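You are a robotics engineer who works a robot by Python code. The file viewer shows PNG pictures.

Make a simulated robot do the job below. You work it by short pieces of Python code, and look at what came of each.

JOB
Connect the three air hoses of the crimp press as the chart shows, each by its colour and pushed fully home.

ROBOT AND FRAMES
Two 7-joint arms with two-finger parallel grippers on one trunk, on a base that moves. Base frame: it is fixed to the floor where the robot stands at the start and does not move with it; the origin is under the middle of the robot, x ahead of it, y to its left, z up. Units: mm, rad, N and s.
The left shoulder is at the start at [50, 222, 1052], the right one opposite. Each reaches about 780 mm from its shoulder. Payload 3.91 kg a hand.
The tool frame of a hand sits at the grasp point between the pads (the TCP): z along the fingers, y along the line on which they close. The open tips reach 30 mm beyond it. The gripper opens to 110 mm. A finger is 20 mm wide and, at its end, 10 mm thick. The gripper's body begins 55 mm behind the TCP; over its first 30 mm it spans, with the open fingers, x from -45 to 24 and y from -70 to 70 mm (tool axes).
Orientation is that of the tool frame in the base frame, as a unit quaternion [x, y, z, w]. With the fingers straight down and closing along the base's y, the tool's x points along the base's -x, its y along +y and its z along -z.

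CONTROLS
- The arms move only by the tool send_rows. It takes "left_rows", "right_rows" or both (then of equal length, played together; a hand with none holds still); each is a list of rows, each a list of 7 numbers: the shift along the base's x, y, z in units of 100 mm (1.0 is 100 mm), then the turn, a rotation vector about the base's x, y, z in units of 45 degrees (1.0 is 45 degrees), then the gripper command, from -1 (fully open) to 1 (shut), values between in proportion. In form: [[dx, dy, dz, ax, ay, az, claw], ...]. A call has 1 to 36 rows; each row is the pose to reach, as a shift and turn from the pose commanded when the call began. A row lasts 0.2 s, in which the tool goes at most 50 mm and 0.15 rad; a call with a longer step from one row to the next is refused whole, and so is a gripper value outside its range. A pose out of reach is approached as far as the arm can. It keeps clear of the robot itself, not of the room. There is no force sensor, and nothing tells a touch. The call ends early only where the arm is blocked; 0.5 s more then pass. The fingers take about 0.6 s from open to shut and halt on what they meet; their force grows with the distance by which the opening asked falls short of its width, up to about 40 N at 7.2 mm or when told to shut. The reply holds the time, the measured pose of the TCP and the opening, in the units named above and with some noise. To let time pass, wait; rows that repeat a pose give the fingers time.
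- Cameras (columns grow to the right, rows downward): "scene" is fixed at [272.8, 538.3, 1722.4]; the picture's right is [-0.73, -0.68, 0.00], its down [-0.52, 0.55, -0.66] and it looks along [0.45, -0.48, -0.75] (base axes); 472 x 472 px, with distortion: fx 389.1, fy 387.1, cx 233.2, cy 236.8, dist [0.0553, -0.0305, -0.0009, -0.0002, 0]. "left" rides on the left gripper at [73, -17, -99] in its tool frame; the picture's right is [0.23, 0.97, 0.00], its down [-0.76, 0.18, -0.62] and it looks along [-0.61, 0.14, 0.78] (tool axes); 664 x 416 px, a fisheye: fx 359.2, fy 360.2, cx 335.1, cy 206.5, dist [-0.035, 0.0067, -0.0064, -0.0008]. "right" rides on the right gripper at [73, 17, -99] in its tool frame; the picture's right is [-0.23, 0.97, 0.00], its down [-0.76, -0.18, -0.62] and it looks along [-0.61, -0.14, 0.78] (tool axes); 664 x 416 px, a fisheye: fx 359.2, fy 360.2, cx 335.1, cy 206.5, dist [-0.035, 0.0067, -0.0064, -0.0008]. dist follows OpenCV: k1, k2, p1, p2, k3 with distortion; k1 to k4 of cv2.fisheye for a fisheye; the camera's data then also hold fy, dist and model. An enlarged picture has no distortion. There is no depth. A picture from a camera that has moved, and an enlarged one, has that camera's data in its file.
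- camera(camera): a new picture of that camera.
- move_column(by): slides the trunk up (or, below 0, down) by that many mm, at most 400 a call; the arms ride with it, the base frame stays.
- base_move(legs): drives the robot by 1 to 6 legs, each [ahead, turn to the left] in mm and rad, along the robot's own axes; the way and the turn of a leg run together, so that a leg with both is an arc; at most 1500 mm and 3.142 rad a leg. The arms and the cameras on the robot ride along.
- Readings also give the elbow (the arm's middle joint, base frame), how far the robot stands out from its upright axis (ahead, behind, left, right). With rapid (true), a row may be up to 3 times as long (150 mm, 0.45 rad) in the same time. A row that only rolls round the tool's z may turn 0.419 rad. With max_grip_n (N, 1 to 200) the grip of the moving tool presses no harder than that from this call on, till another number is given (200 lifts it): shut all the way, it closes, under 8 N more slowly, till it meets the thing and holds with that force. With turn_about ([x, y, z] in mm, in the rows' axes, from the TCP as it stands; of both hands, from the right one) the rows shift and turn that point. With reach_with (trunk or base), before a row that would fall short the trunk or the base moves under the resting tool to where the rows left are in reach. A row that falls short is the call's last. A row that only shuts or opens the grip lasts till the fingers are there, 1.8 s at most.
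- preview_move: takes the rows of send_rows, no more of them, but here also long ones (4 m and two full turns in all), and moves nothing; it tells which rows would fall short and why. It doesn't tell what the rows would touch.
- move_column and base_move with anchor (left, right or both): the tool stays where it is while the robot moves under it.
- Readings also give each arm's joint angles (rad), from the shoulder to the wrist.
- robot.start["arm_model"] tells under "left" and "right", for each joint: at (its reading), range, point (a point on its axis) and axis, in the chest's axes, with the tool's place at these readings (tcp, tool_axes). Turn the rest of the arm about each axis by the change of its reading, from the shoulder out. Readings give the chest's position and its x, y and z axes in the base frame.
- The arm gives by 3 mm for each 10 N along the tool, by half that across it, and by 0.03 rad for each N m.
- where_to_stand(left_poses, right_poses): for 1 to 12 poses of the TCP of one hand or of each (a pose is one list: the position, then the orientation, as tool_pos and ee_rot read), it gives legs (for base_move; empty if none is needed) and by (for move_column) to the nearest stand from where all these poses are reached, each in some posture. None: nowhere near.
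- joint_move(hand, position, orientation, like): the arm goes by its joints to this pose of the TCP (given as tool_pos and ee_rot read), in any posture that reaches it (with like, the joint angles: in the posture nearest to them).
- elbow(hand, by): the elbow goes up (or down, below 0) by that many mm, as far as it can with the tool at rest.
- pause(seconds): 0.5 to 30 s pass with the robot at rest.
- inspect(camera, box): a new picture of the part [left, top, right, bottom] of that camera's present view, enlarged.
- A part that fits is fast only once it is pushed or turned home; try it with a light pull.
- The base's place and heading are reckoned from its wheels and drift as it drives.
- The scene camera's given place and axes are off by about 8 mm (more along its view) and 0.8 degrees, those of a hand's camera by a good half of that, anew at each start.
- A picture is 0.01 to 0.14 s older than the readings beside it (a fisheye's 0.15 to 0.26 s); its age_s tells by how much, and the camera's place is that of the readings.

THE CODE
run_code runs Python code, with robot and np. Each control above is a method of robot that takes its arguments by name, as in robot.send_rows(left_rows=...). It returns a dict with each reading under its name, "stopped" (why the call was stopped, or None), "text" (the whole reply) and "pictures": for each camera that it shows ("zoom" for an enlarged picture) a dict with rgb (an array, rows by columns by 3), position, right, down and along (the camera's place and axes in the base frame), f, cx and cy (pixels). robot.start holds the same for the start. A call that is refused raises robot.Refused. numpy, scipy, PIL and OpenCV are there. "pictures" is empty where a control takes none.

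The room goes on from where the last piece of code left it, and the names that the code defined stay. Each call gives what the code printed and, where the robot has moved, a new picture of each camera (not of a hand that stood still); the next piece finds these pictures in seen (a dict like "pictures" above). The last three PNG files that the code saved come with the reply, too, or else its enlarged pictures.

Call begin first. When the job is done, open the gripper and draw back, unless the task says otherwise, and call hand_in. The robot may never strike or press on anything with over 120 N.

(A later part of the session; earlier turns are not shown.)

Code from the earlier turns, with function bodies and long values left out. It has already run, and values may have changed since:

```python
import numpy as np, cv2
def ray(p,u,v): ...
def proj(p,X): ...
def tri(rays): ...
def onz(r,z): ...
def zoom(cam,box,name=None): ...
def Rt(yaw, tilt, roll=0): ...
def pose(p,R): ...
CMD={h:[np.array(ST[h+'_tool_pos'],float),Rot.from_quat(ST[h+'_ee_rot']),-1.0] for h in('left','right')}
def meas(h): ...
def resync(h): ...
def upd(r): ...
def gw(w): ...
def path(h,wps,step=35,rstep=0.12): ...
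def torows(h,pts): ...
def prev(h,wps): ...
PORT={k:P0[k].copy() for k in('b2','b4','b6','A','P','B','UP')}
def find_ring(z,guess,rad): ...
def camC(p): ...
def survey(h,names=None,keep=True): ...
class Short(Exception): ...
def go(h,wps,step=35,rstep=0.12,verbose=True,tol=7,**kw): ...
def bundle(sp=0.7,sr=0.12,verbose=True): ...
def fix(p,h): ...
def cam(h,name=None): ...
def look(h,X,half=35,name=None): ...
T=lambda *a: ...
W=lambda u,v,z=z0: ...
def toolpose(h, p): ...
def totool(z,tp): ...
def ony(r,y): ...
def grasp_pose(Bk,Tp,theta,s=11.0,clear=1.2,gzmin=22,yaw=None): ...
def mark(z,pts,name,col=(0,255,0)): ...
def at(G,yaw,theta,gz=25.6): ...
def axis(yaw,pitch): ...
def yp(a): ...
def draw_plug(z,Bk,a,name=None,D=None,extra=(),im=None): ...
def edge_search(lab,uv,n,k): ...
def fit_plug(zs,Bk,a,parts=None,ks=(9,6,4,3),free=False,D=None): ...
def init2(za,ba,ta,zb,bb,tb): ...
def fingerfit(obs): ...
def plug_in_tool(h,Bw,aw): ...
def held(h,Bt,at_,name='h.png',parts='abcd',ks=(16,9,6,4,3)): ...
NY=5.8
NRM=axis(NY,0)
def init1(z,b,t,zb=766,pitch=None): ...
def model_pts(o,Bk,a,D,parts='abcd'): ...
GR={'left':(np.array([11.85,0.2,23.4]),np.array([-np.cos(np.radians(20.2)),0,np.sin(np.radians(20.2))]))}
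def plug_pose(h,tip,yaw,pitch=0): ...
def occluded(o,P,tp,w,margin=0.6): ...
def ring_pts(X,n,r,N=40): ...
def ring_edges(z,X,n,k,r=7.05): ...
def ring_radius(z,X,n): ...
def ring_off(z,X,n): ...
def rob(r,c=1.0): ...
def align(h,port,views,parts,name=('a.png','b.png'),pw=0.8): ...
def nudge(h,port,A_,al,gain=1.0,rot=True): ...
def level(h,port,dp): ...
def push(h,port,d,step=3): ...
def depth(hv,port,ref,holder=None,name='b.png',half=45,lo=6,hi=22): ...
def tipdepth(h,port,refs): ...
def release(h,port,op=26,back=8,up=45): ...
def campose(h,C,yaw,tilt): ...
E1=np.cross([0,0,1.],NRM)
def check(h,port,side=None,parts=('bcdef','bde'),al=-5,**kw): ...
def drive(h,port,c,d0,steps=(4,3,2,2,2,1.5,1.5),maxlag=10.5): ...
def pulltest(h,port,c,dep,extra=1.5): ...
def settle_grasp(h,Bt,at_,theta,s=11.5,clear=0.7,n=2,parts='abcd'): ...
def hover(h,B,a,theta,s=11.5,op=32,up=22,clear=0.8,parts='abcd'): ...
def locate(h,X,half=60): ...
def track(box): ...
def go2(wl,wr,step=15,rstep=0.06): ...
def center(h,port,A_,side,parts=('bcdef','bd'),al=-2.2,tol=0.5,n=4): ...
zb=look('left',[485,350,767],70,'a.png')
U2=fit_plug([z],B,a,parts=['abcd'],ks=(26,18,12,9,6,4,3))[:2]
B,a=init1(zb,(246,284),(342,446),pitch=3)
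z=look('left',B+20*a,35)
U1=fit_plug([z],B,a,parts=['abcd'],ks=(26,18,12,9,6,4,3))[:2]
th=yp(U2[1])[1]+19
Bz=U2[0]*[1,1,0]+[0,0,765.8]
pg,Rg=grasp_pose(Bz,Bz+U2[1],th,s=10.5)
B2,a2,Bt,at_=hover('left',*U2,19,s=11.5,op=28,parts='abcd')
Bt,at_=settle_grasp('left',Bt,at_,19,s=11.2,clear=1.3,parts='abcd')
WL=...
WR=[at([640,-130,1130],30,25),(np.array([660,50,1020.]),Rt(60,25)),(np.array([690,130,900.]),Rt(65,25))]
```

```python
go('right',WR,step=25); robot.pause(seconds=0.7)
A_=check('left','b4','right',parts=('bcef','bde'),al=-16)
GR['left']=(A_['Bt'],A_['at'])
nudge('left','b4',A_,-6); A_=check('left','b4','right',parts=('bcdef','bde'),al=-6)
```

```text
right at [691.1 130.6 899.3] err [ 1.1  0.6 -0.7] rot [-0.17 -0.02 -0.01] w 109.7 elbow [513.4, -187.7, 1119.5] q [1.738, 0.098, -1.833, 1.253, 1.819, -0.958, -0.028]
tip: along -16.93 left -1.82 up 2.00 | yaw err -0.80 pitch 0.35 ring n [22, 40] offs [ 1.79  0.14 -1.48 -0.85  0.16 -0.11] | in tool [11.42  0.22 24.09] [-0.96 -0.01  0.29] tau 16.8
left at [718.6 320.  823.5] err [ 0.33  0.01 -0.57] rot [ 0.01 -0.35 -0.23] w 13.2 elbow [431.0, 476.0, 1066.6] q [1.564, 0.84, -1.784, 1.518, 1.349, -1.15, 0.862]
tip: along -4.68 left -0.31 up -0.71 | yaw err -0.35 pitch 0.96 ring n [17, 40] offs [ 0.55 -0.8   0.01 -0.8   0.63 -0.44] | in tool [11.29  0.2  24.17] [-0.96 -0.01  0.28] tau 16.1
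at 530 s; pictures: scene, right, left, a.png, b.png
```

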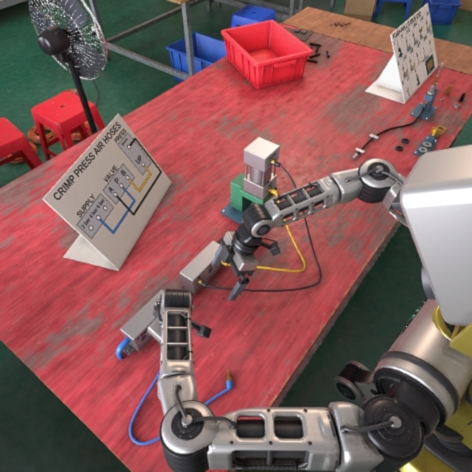

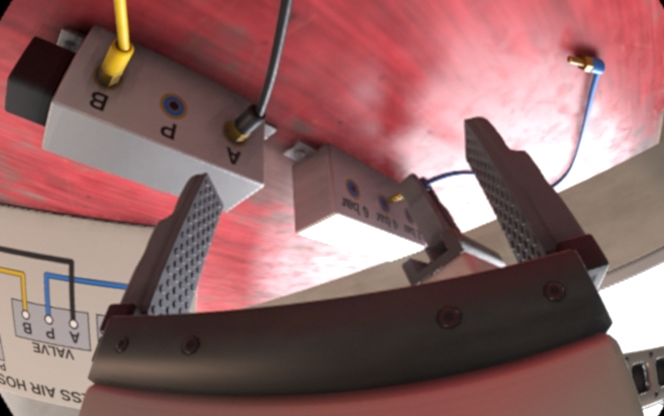

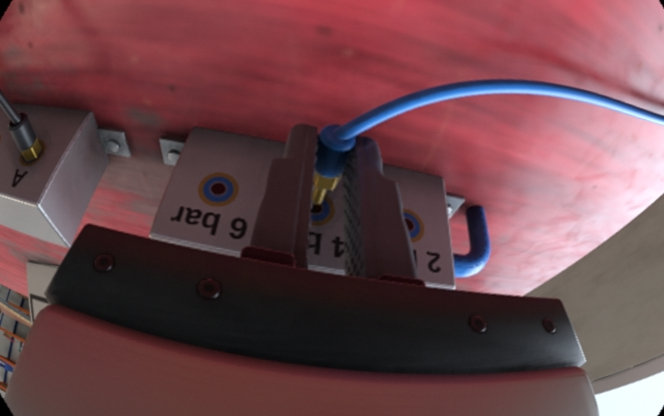

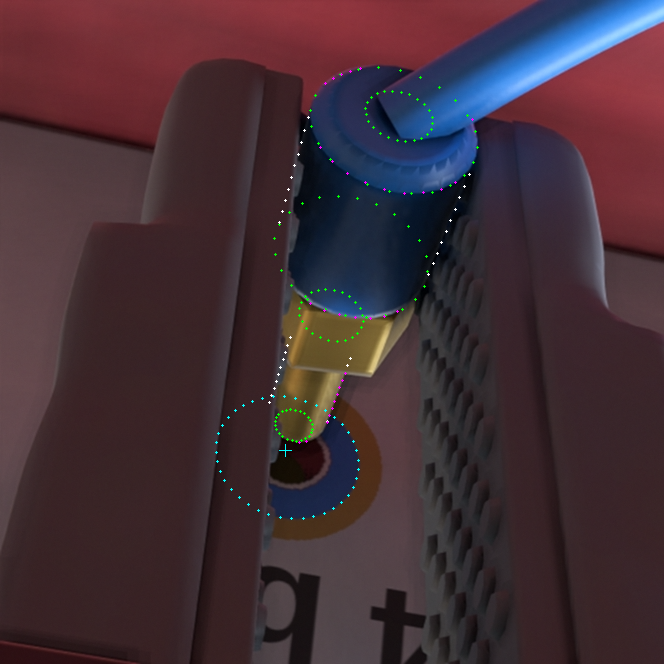

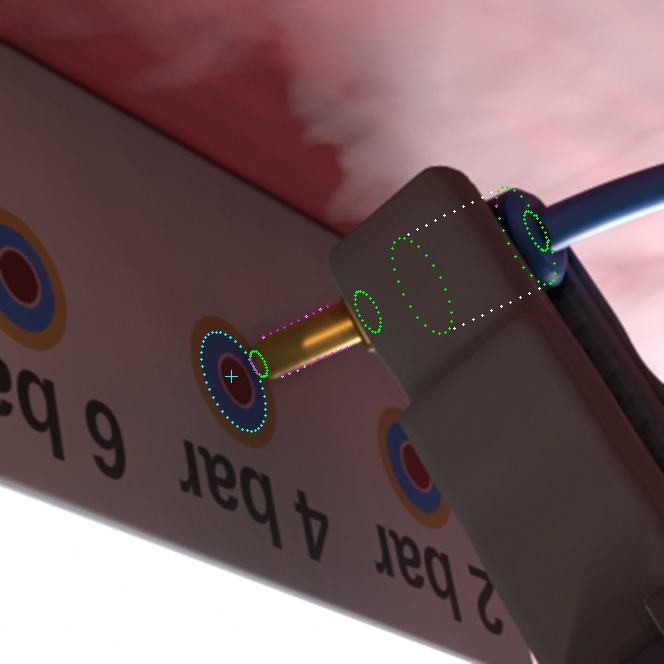

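```python
A_=center('left','b4',A_,'right',parts=('bcdef','bde'),al=-2.8,tol=0.6)
if np.hypot(A_['le'],A_['up'])<0.8:
    s0=meas('left')[0]@NRM; al0=A_['al']
    nudge('left','b4',A_,6,gain=0.7,rot=False); c=6; A_=check('left','b4','right',parts=('bcdef','bde'),al=0); print('by hand',al0+meas('left')[0]@NRM-s0)
```

```text
left at [720.6 319.8 825.6] err [ 0.49 -0.63  0.96] rot [ 0.01 -0.35 -0.23] w 13.2 elbow [430.2, 474.8, 1068.0] q [1.566, 0.836, -1.782, 1.511, 1.353, -1.152, 0.857]
tip: along -3.18 left 0.01 up 0.70 | yaw err -0.37 pitch 0.71 ring n [16, 35] offs [ 0.87 -0.85  0.08 -0.72  0.57 -0.41] | in tool [11.37  0.23 24.03] [-0.96 -0.01  0.28] tau 16.4
left at [720.2 319.7 823.6] err [-0.29 -0.76 -0.48] rot [ 0.01 -0.35 -0.23] w 13.2 elbow [433.8, 474.4, 1065.6] q [1.564, 0.836, -1.782, 1.51, 1.351, -1.15, 0.857]
tip: along -2.99 left 0.11 up -0.50 | yaw err -0.32 pitch 0.88 ring n [16, 36] offs [-0.24 -1.05 -0.74 -0.77  0.57 -0.41] | in tool [11.25  0.23 24.25] [-0.96 -0.01  0.28] tau 16.2
left at [728.7 320.6 824.8] err [-0.74 -0.69  0.37] rot [-0.01 -0.01 -0.23] w 13.2 elbow [436.1, 468.6, 1067.0] q [1.559, 0.81, -1.773, 1.457, 1.37, -1.154, 0.826]
tip: along 5.94 left 0.20 up 0.13 | yaw err -0.15 pitch 0.98 ring n [15, 34] offs [-0.19 -1.49  0.14 -0.75  0.44 -0.42] | in tool [11.25  0.19 24.27] [-0.96 -0.01  0.27] tau 15.7
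by hand 5.555766866472595
at 534 s; pictures: scene, left, a.png, b.png
```

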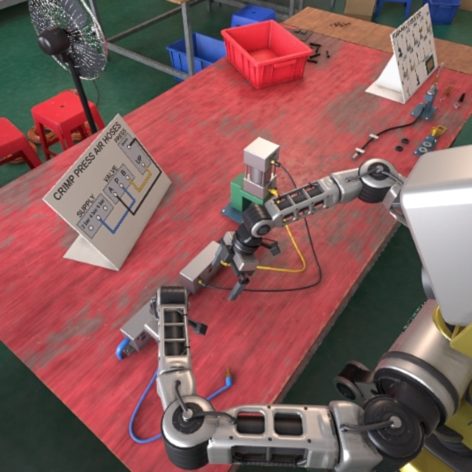

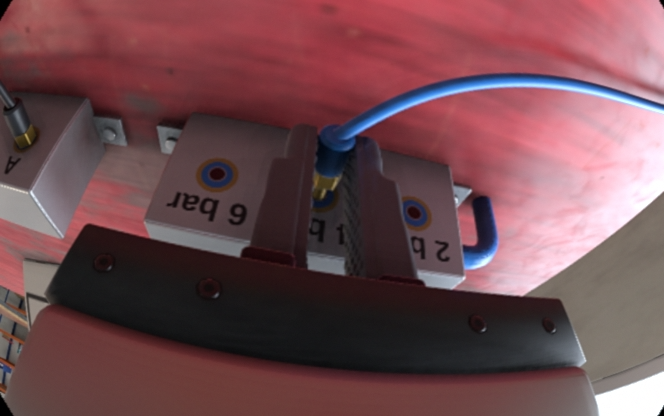

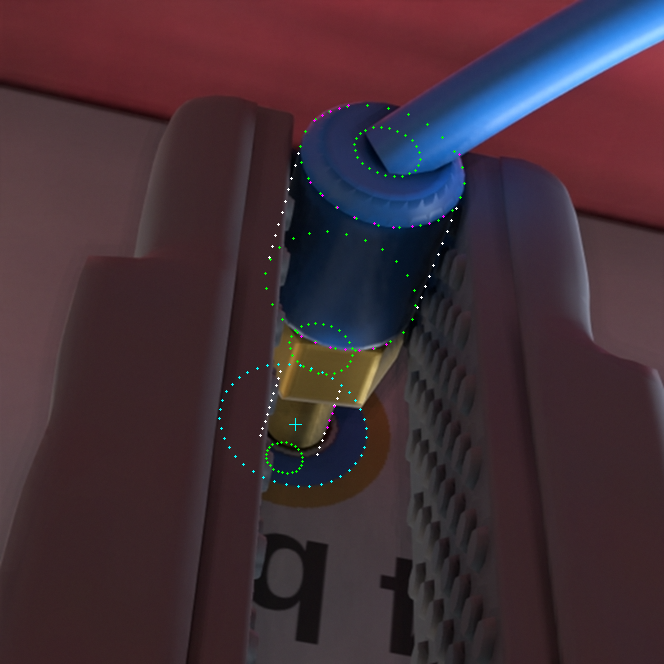

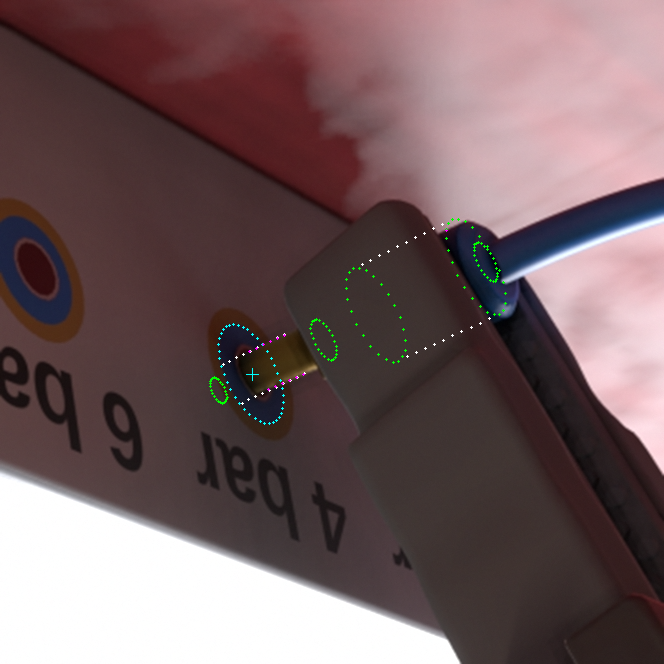

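```python
level('left','b4',-0.6)
c,dep=drive('left','b4',c,5.7,steps=(7,4,3,2,2,1.5,1.5,1.5))
look('right',PORT['b4']-14*NRM,38,'b.png'); look('left',PORT['b4']-14*NRM,30,'a.png'); tipdepth('left','b4',['b6'])
```

```text
cmd 13.0 depth~11.7 err [-1.58 -1.02  0.38] rot [-0.12  0.19 -0.13] w 13.2
cmd 17.0 depth~13.6 err [-3.24 -1.79  0.92] rot [-0.21  0.89 -0.02] w 13.2
cmd 20.0 depth~14.7 err [-5.32 -0.5   0.32] rot [ 0.06  0.79 -0.21] w 13.2
cmd 22.0 depth~18.9 err [-3.11 -0.2  -0.38] rot [ 0.18  0.55 -0.19] w 13.2
cmd 24.0 depth~18.8 err [-5.2  -0.3   1.52] rot [ 0.16  0.68 -0.08] w 13.2
cmd 25.5 depth~18.9 err [-6.6  -0.35  1.62] rot [ 0.04  0.79 -0.1 ] w 13.2
cmd 27.0 depth~19.0 err [-7.99 -0.5   1.72] rot [ 0.15  1.14 -0.19] w 13.2
b6 40 [17.86 -0.11 -0.55]
at 542 s; pictures: scene, left, b.png, a.png
```

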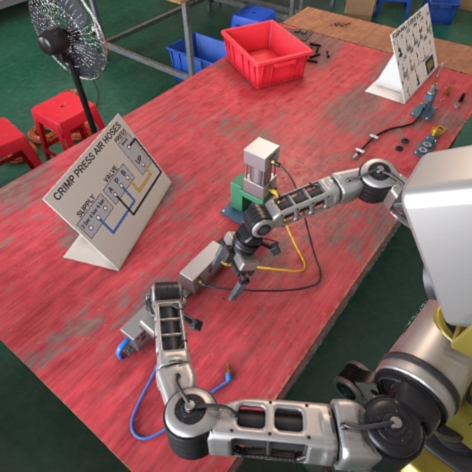

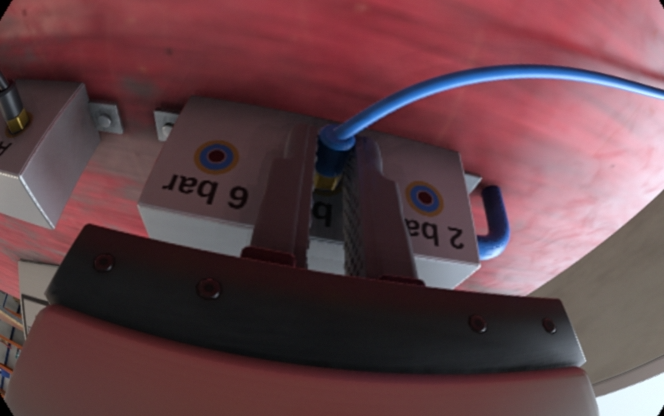

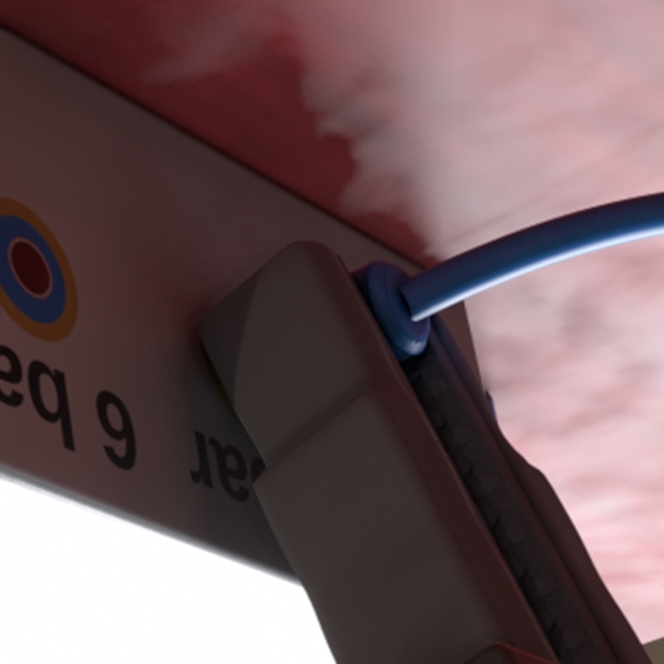

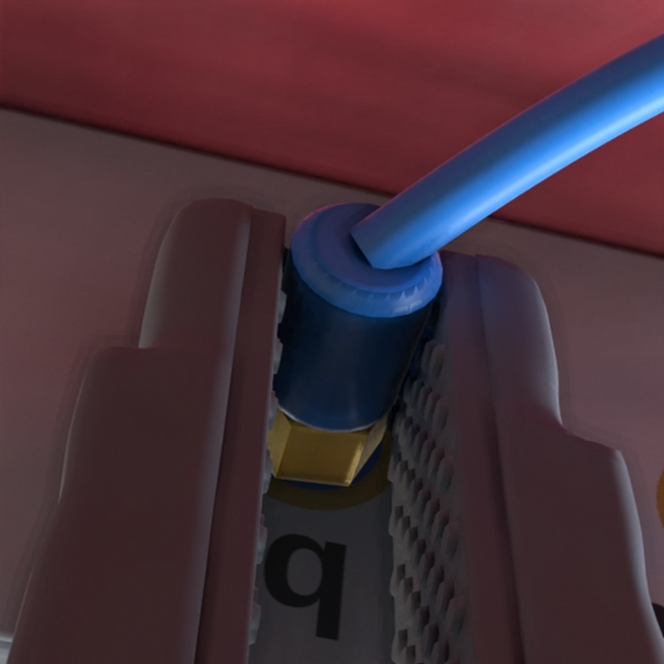

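```python
pulltest('left','b4',c,dep,extra=0.5)
release('left','b4')
go('left',[(CMD['left'][0]+[-10,40,50],None,gw(110))],step=20)
go('right',[(np.array([660,50,1020.]),Rt(60,25)),at([620,-130,1130],40,25)],step=25)
W1=[campose('left',PORT['b4']+190*E1-6*NRM+[0,0,140],-84,18)]; print(W1[0][0]); prev('left',W1)
go('left',[(np.array([730,390,920.]),Rt(-45,18))]+W1,step=20); robot.pause(seconds=0.7)
z=look('left',PORT['b4']-10*NRM,25,'a.png'); print((z['position']-PORT['b4'])@NRM, z['f']/((PORT['b4']-z['position'])@z['along']))
```

```text
more hand moved 0.20 lag 8.3
neutral hand moved -0.31 lag 0.4
pull hand moved -1.24 lag -2.2
neutral hand moved -1.05 lag 1.1
left at [723.6 320.2 870.7] err [ 1.12 -0.38  1.32] rot [-0.02 -0.16 -0.11] w 26.1 elbow [432.1, 477.1, 1080.5] q [1.62, 0.846, -1.714, 1.52, 1.393, -1.262, 0.827]
left at [712.8 361.5 918.7] err [ 0.32  0.92 -0.68] rot [-0.02 -0.14 -0.11] w 110.0 elbow [406.8, 498.4, 1102.0] q [1.758, 0.948, -1.744, 1.539, 1.487, -1.328, 0.721]
right at [ 611.3 -135.  1152.9] err [-0.41  1.95 -0.3 ] rot [0.11 0.19 0.29] w 109.7 elbow [374.7, -388.1, 1215.4] q [2.327, 0.848, -1.714, 1.693, 2.047, -1.497, 0.195]
[765.5  413.69 869.36]
every row is in reach
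left at [766.2 414.5 869.8] err [0.7  0.81 0.44] rot [-0.26  0.22 -0.38] w 110.0 elbow [478.8, 411.4, 1058.3] q [1.517, 0.578, -1.51, 0.433, 1.841, -1.562, -1.62]
-6.841732022207211 10.614543570244903
at 559 s; pictures: scene, right, left, a.png
```

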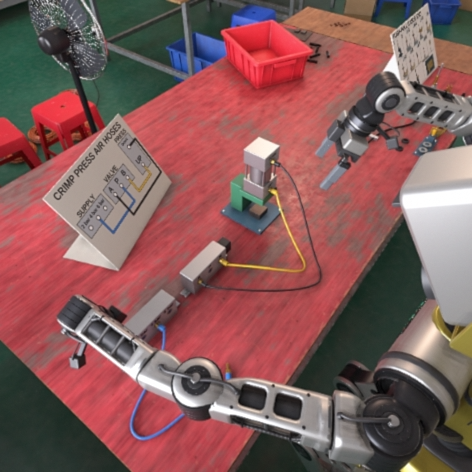

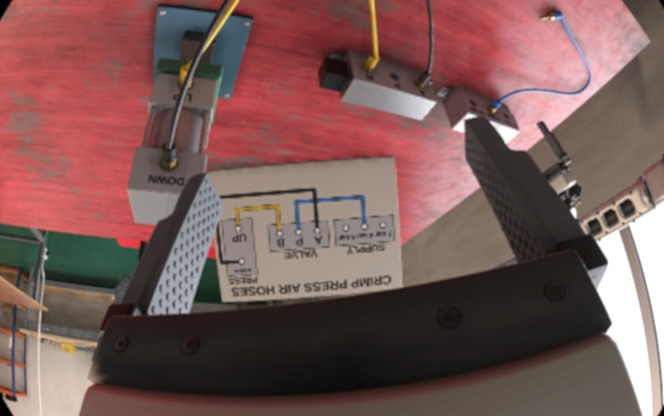

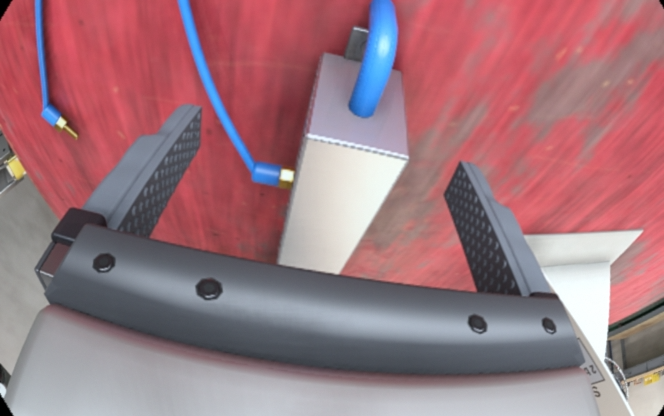

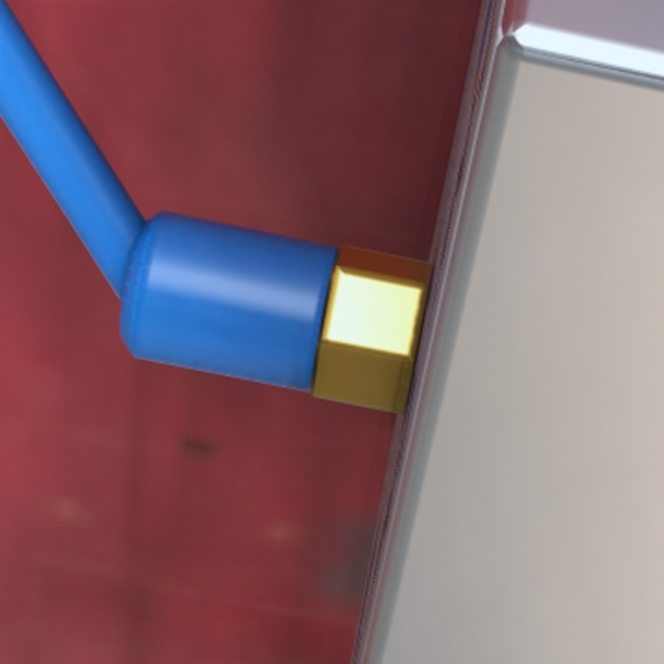

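```python
p=cam('left'); B,a=init1(p,(47,110),(77,137),pitch=2); print(B,yp(a))
go('left',[(np.array([660,360,920.]),Rt(-70,10)),at([B[0]+15,B[1]-5,850],-60,-5)],step=25); robot.pause(seconds=0.7)
zb=look('left',B+20*a,40,'a.png')
```

```text
[532.15 293.38 766.  ] [-40.43   2.18]
left at [547.5 286.6 875.1] err [-0.76  0.15 -0.4 ] rot [ 0.08 -0.15  0.03] w 110.0 elbow [393.5, 511.3, 1073.5] q [1.564, 1.019, -1.592, 2.054, 1.553, -1.637, -0.012]
at 563 s; pictures: scene, left, a.png
```

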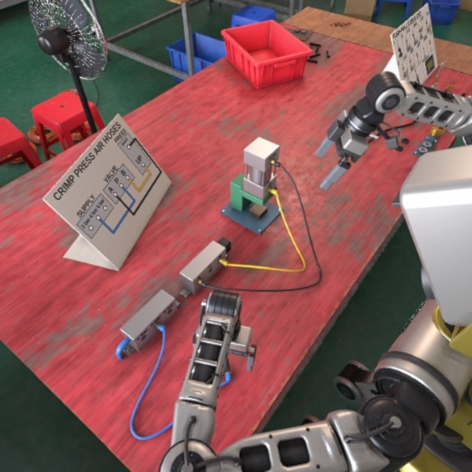

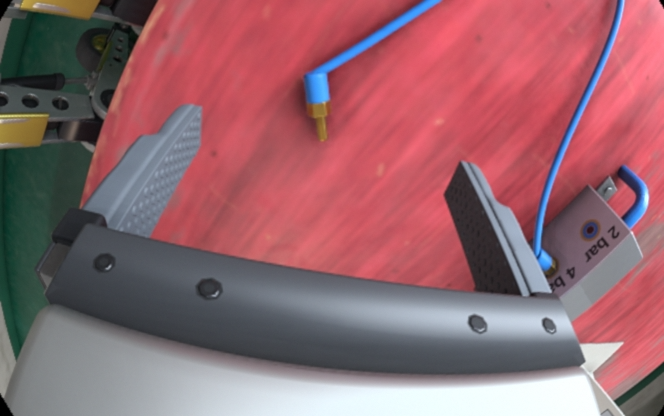

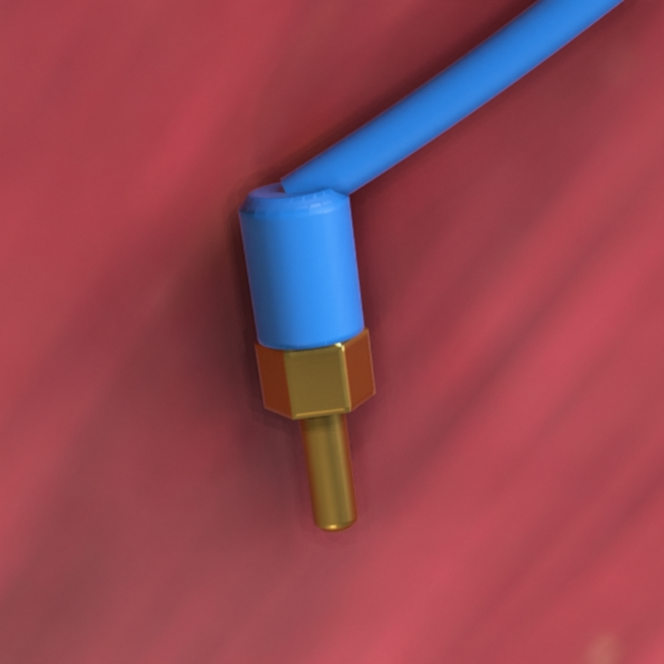

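```python
B,a=init1(zb,(293,193),(335,526),pitch=2); U1=fit_plug([zb],B,a,parts=['abcd'],ks=(14,9,6,4,3))[:2]; draw_plug(zb,*U1,'c.png')
assert abs(U1[0][2]-765.8)<3.5
th=yp(U1[1])[1]+19
B2,a2,Bt,at_=hover('left',*U1,th,s=11.5,op=28,parts='abcd')
assert np.linalg.norm(B2-U1[0])<5
Bt,at_=settle_grasp('left',Bt,at_,th,s=11.2,clear=1.3,parts='abcd')
```

```text
fit back [528.65 291.89 766.85] tip [562.29 263.22 767.05] yaw,pitch [-40.45   0.26] med res 0.01 off [] {}
yaw -40.4 pitch 0.3 G [537.4  284.43 765.85] gz 27.1
left at [531.7 290.1 813. ] err [ 1.1  -0.13 -0.42] rot [-0.01  0.36 -0.07] w 28.4 elbow [306.3, 550.4, 1051.2] q [1.314, 1.33, -1.611, 2.265, 1.248, -1.068, 0.281]
fit back [530.55 294.64 767.62] tip [561.28 262.89 766.58] yaw,pitch [-45.95  -1.35] med res 0.48 off [] {}
in tool: back [18.47  3.07 42.02] G [ 7.74  2.   46.02] axis [-0.93 -0.09  0.35] tau 20.3
gz 27.63414043448321
left at [532.8 293.  796.8] err [2.06 0.23 0.28] rot [ 0.01  0.35 -0.17] w 28.4 elbow [306.1, 549.6, 1045.8] q [1.278, 1.323, -1.628, 2.239, 1.211, -1.028, 0.276]
fit back [529.48 292.92 766.77] tip [560.19 261.16 765.38] yaw,pitch [-45.97  -1.8 ] med res 0.37 off [] {}
in tool: back [12.44  0.05 26.93] G [ 1.75 -1.04 31.02] axis [-0.93 -0.09  0.36] tau 20.8
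left at [530.1 291.6 793.3] err [ 0.65 -0.95  0.54] rot [-0.07  0.14 -0.16] w 28.4 elbow [308.4, 548.6, 1040.7] q [1.267, 1.323, -1.634, 2.243, 1.194, -1.019, 0.284]
fit back [529.79 292.96 766.22] tip [559.97 260.72 764.47] yaw,pitch [-46.88  -2.27] med res 0.3 off [] {}
in tool: back [ 9.61  1.72 24.53] G [-1.04  0.49 28.69] axis [-0.93 -0.11  0.36] tau 21.2
at 568 s; pictures: scene, left, c.png, b.png, a.png
```

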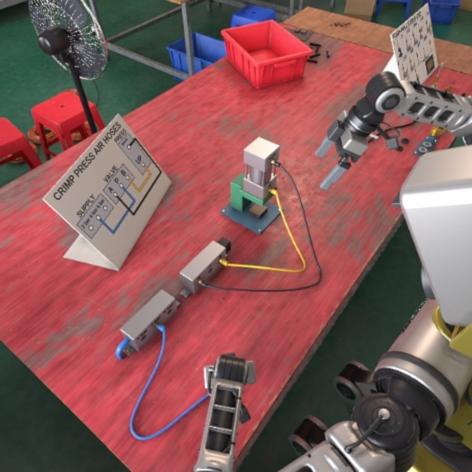

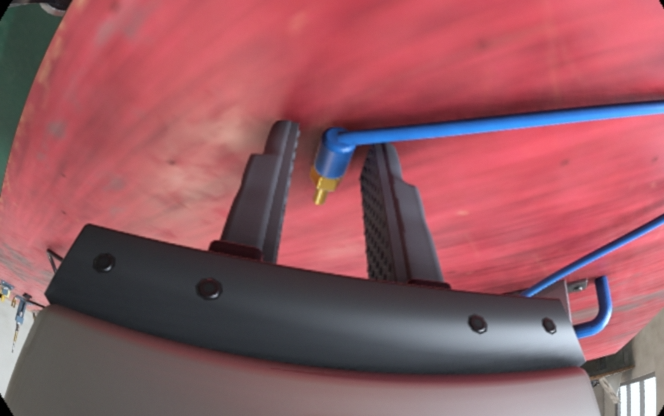

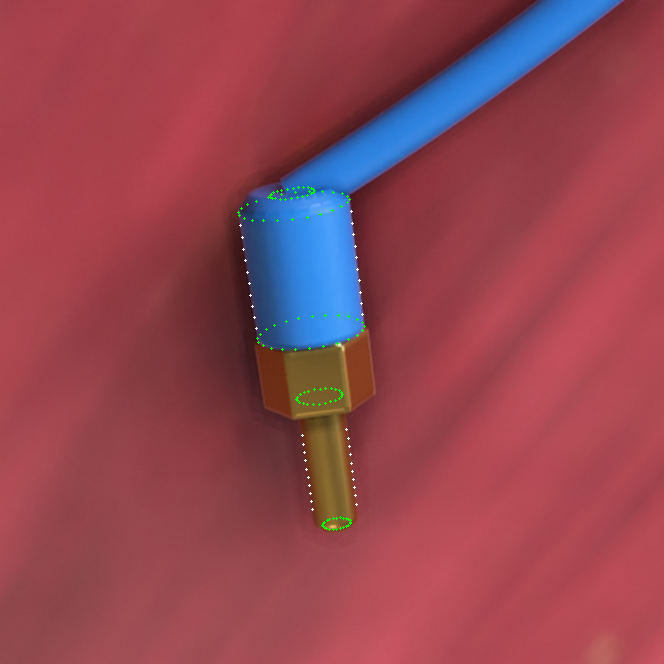

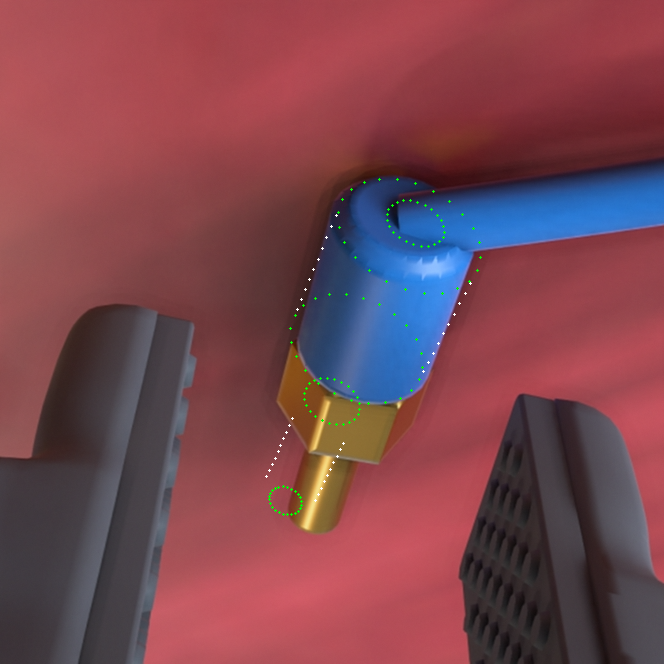

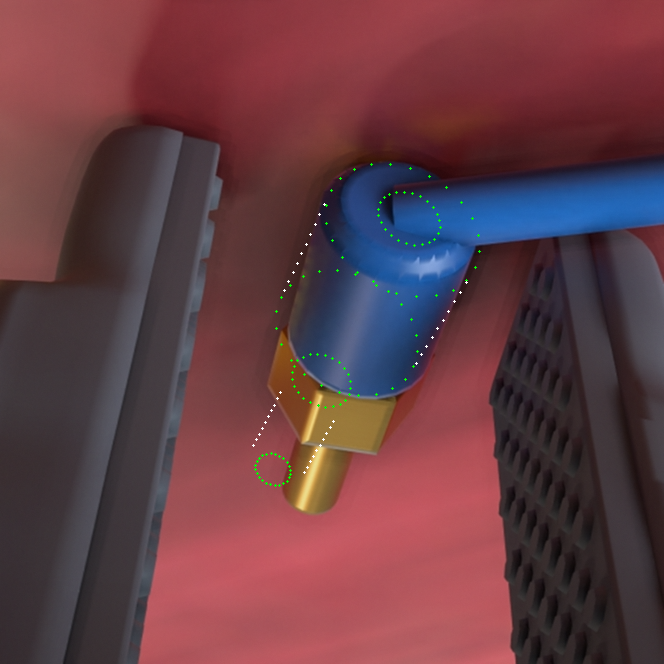

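```python
tau=np.radians(18.3); a0=np.array([-np.cos(tau),0,np.sin(tau)])
Bt,at_,z=held('left',np.array([10.6,0.9,24.4]),a0,'a.png',ks=(12,9,6,4,3))
assert abs(at_[1])<0.03 and 9<Bt[0]<12.5
go('left',[(None,None,1.0)],max_grip_n=200); robot.pause(seconds=0.5)
GR['left']=(Bt*[1,0,1],at_*[1,0,1]/np.linalg.norm(at_*[1,0,1]))
WL=[(CMD['left'][0]+[0,-3,15],None),at([515,210,810],-50,19,27.5),at([520,130,850],-40,19,27.5)]; prev('left',WL[1:])
go('left',WL,step=12,rstep=0.07); robot.pause(seconds=0.7)
zoom('scene',[90,240,320,470],'c.png'); look('right',[600,250,790],200,'b.png');
```

```text
fit back [531.26 291.22 763.66] tip [564.74 262.41 765.29] yaw,pitch [-40.71   2.12] med res 0.12 off [] {}
in tool: back [ 8.32  1.38 27.68] G [-2.68  1.37 31.03] axis [-0.96 -0.    0.29] tau 16.9
Traceback (most recent call last):
  File "code105", line 4, in <module>
    assert abs(at_[1])<0.03 and 9<Bt[0]<12.5
           ^^^^^^^^^^^^^^^^^^^^^^^^^^^^^^^^^
AssertionError
at 568 s; pictures: a.png
```

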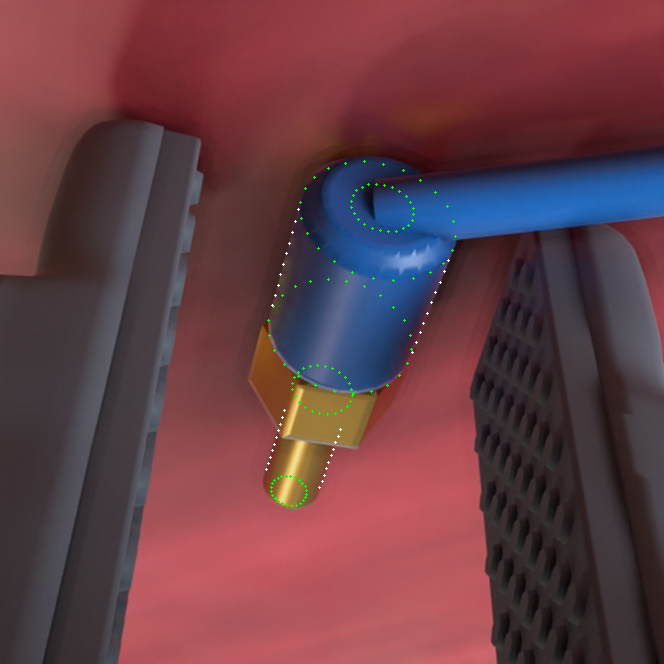

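```python
p0=CMD['left'][0].copy(); p1=p0+CMD['left'][1].apply([-0.8,1.1,0])*[1,1,0]+[0,0,-2.2]
go('left',[(p1,None)]); robot.pause(seconds=0.5)
Bt,at_,z=held('left',np.array([10.6,0.2,24.2]),at_,'a.png',ks=(12,9,6,4,3))
assert abs(at_[1])<0.03 and 8.5<Bt[0]<12.5 and Bt[2]<26.5
go('left',[(None,None,1.0)],max_grip_n=200); robot.pause(seconds=0.5)
GR['left']=(Bt*[1,0,1],at_*[1,0,1]/np.linalg.norm(at_*[1,0,1]))
WL=[(CMD['left'][0]+[0,-3,15],None),at([520,210,810],-50,19,27.5),at([530,130,850],-40,19,27.5)]; prev('left',WL[1:])
go('left',WL,step=12,rstep=0.07); robot.pause(seconds=0.7)
zoom('scene',[90,240,320,470],'c.png'); look('right',[600,250,790],200,'b.png');
```

```text
left at [531.5 292.4 791.9] err [ 0.76 -0.49  1.34] rot [-0.01  0.36 -0.07] w 28.4 elbow [307.2, 550.9, 1042.6] q [1.265, 1.319, -1.634, 2.236, 1.192, -1.018, 0.283]
fit back [530.75 291.79 764.83] tip [564.3  263.07 766.45] yaw,pitch [-40.56   2.09] med res 0.08 off [] {}
in tool: back [ 8.68  0.38 25.84] G [-2.32  0.37 29.18] axis [-0.96 -0.    0.29] tau 16.9
left at [531.4 292.5 791.8] err [ 0.66 -0.39  1.24] rot [ 0.09 -0.04 -0.01] w 13.5 elbow [308.4, 552.2, 1042.7] q [1.262, 1.323, -1.635, 2.241, 1.185, -1.012, 0.286]
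every row is in reach
left at [525.3 135.3 876.5] err [ 2.16 -0.45  0.5 ] rot [-0.18 -0.06 -0.23] w 13.4 elbow [446.2, 462.1, 1050.8] q [1.501, 0.784, -1.539, 2.309, 1.278, -1.367, 0.846]
at 574 s; pictures: scene, left, a.png, c.png, b.png
```

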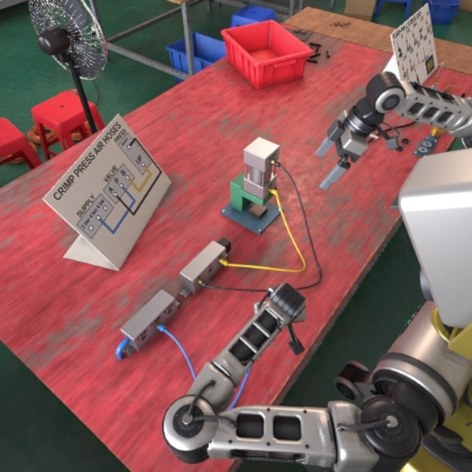

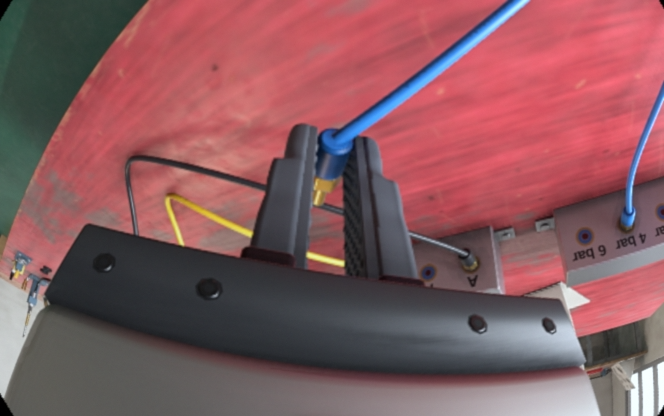

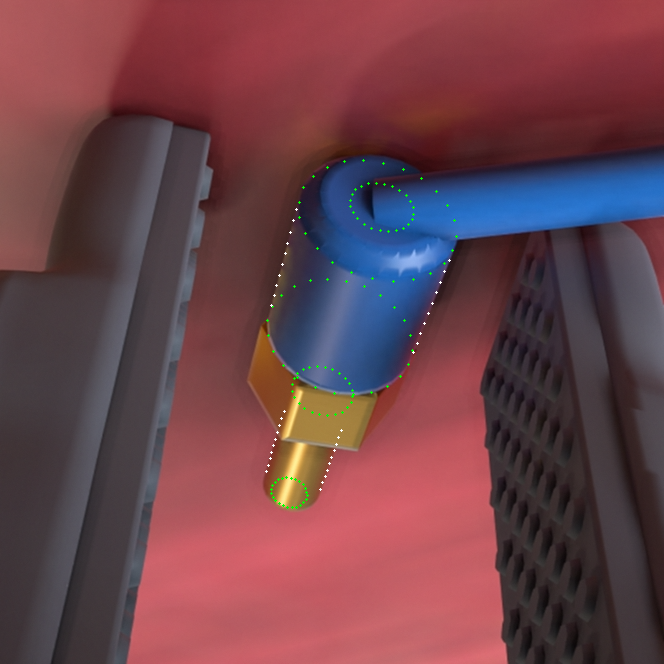

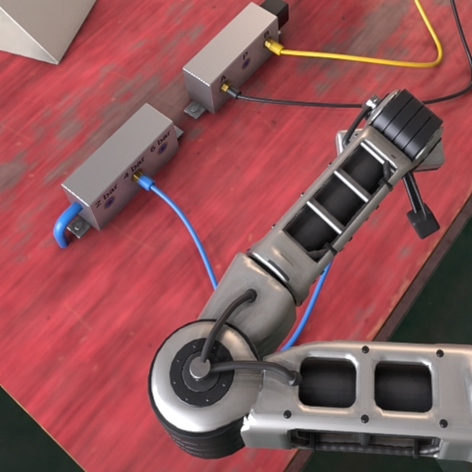

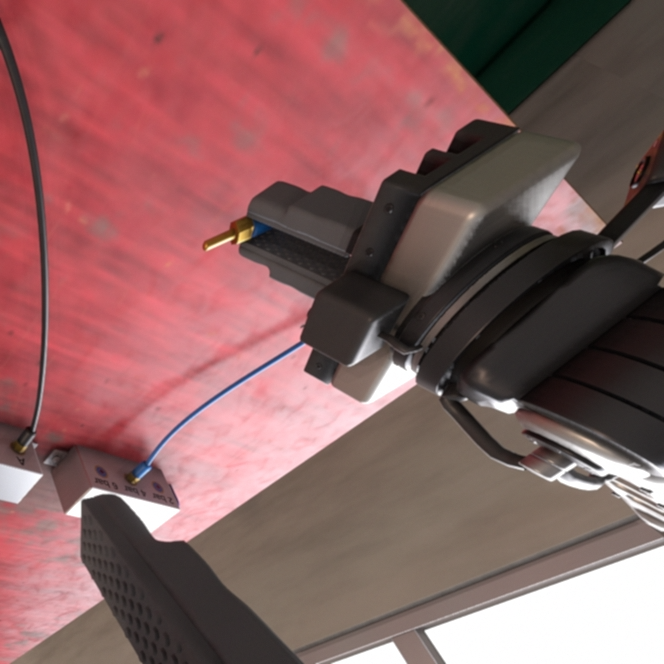

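```python
WL=[at([600,100,850],-25,18,27.5),at([700,97,845],-5,17,27.5),plug_pose('left',PORT['P']-28*NRM+[0,0,25],NY),plug_pose('left',PORT['P']-26*NRM,NY),plug_pose('left',PORT['P']-16*NRM,NY)]; prev('left',WL)
go('left',WL,step=10,rstep=0.06)
WR=[(np.array([690,-110,1080.]),Rt(55,10)),(np.array([715,-85,985.]),Rt(62,12))]; prev('right',WR)
robot.pause(seconds=0.7)
zoom('scene',[110,200,340,430],'c.png')
A_=check('left','P',al=-16)
```

```text
every row is in reach
left at [727.7 101.2 827.5] err [0.66 1.54 0.84] rot [ 0.07 -0.14  0.  ] w 13.4 elbow [506.5, 330.0, 1028.4] q [1.419, 0.283, -1.548, 1.309, 1.162, -1.393, 1.161]
every row is in reach
tip: along -15.66 left 1.00 up 0.44 | yaw err 0.32 pitch -0.84 ring n [19] offs [ 0.35 -2.14 -0.78] | in tool [ 9.09 -0.06 24.91] [-0.95  0.01  0.31] tau 17.8
at 581 s; pictures: scene, left, c.png, a.png
```

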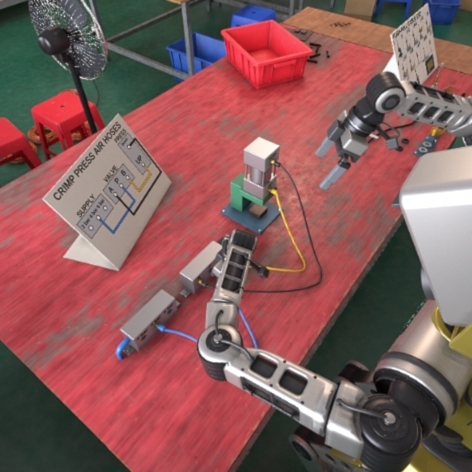

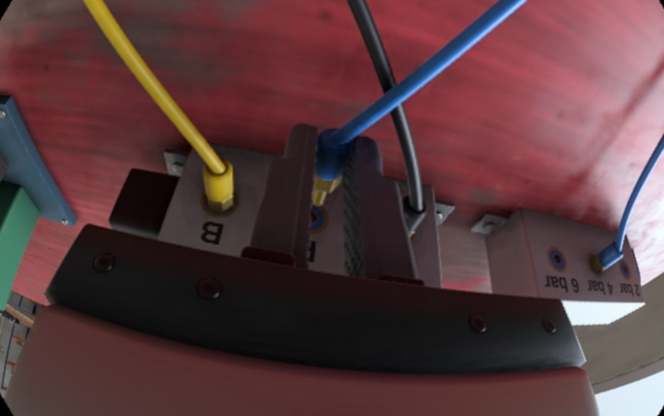

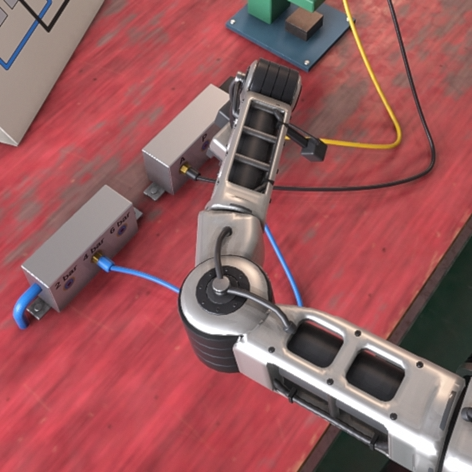

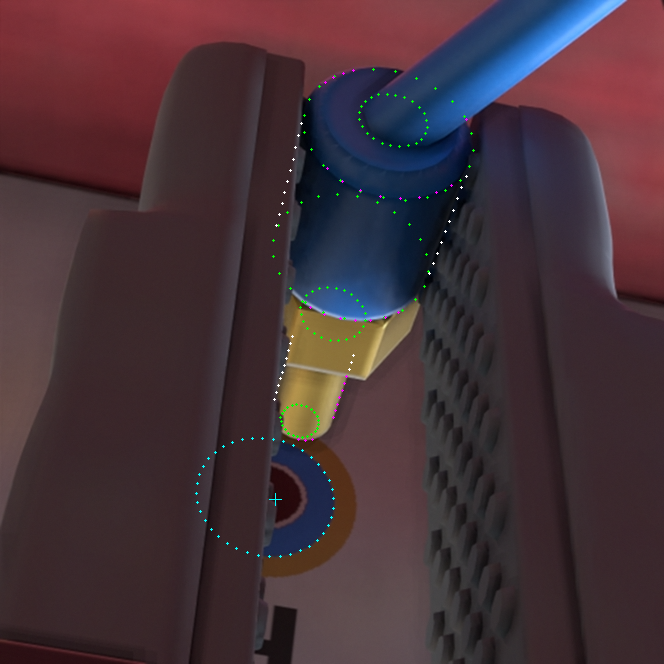

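```python
GR['left']=(A_['Bt'],A_['at'])
WR=[(np.array([700,-90,1080.]),Rt(60,15)),(np.array([742,-68,960.]),Rt(70,18))]; prev('right',WR)
go('right',WR,step=20); robot.pause(seconds=0.6)
nudge('left','P',A_,-7); A_=check('left','P','right',parts=('bcdef','bd'),al=-7)
```

```text
every row is in reach
right at [743.2 -67.2 959.2] err [ 1.2  0.8 -0.8] rot [-0.18 -0.13  0.18] w 109.7 elbow [489.1, -289.9, 1131.6] q [1.799, 0.452, -1.749, 1.161, 1.948, -1.312, -0.553]
left at [736.7 100.7 824.4] err [ 1.36  0.96 -1.19] rot [-0.03  0.12 -0.14] w 13.4 elbow [507.2, 327.5, 1027.4] q [1.414, 0.267, -1.546, 1.264, 1.155, -1.372, 1.129]
tip: along -7.89 left -0.90 up 0.67 | yaw err -0.17 pitch -0.36 ring n [18, 34] offs [ 1.04  0.08 -0.83  0.8  -0.42  0.38] | in tool [ 8.98  0.02 25.03] [-0.95  0.01  0.31] tau 18.0
at 586 s; pictures: scene, right, left, a.png, b.png
```

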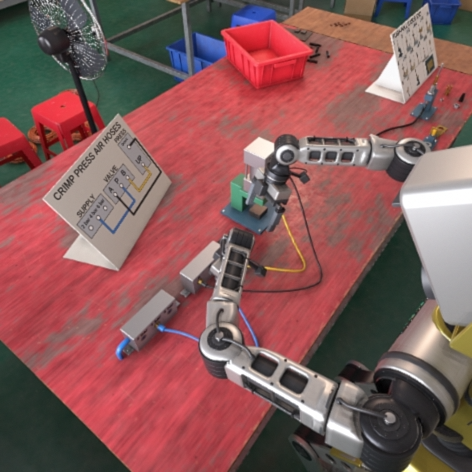

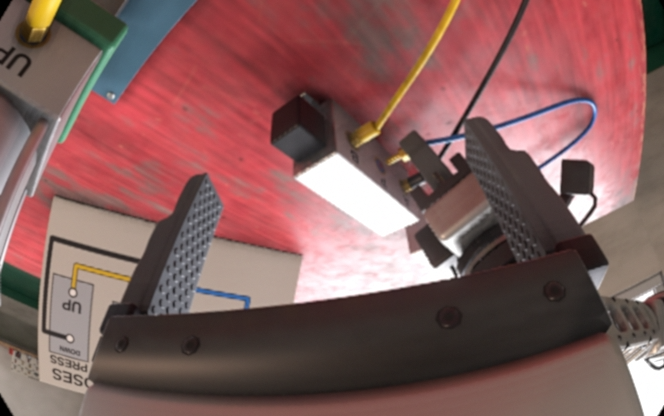

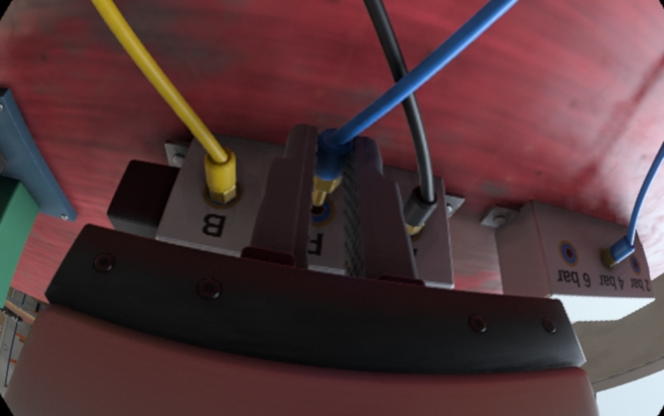

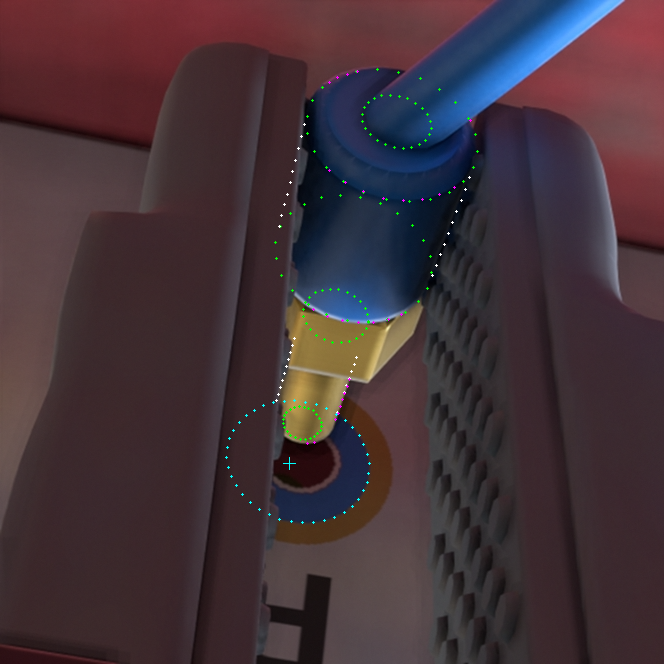

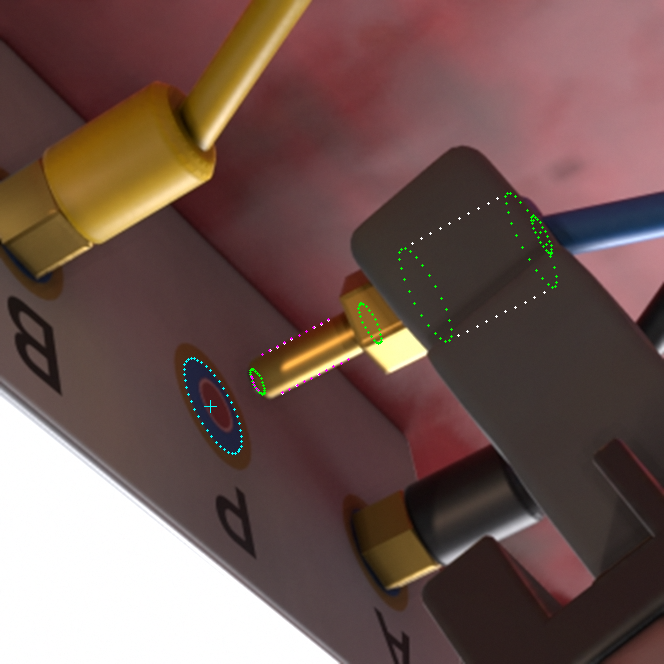

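```python
A_=center('left','P',A_,'right',parts=('bcdef','bd'),al=-2.8,tol=0.6)
if np.hypot(A_['le'],A_['up'])<0.8:
    s0=meas('left')[0]@NRM; al0=A_['al']
    nudge('left','P',A_,6,gain=0.7,rot=False); c=6; A_=check('left','P','right',parts=('bcdef','bd'),al=0); print('by hand',al0+meas('left')[0]@NRM-s0)
```

```text
left at [742.7  99.9 826.8] err [ 2.37 -1.07  1.75] rot [-0.03  0.12 -0.14] w 13.4 elbow [505.3, 324.5, 1026.0] q [1.414, 0.262, -1.545, 1.241, 1.157, -1.367, 1.114]
tip: along -2.64 left -0.02 up 0.54 | yaw err -0.07 pitch -0.28 ring n [17, 33] offs [ 0.99 -0.23 -1.2   0.93 -0.11  0.24] | in tool [ 9.09 -0.04 24.85] [-0.95  0.01  0.31] tau 17.9
left at [748.9 101.3 825.5] err [-0.02 -0.56  0.83] rot [ 0.08  0.24 -0.13] w 13.4 elbow [509.2, 316.3, 1024.7] q [1.414, 0.243, -1.539, 1.189, 1.161, -1.36, 1.08]
tip: along 5.99 left 0.16 up 0.21 | yaw err 0.17 pitch 0.59 ring n [15, 33] offs [ 0.16 -0.86  0.4   0.94 -0.16  0.17] | in tool [ 9.2  -0.19 24.82] [-0.96  0.01  0.29] tau 17.0
by hand 3.669974410252962
at 588 s; pictures: scene, left, a.png, b.png
```

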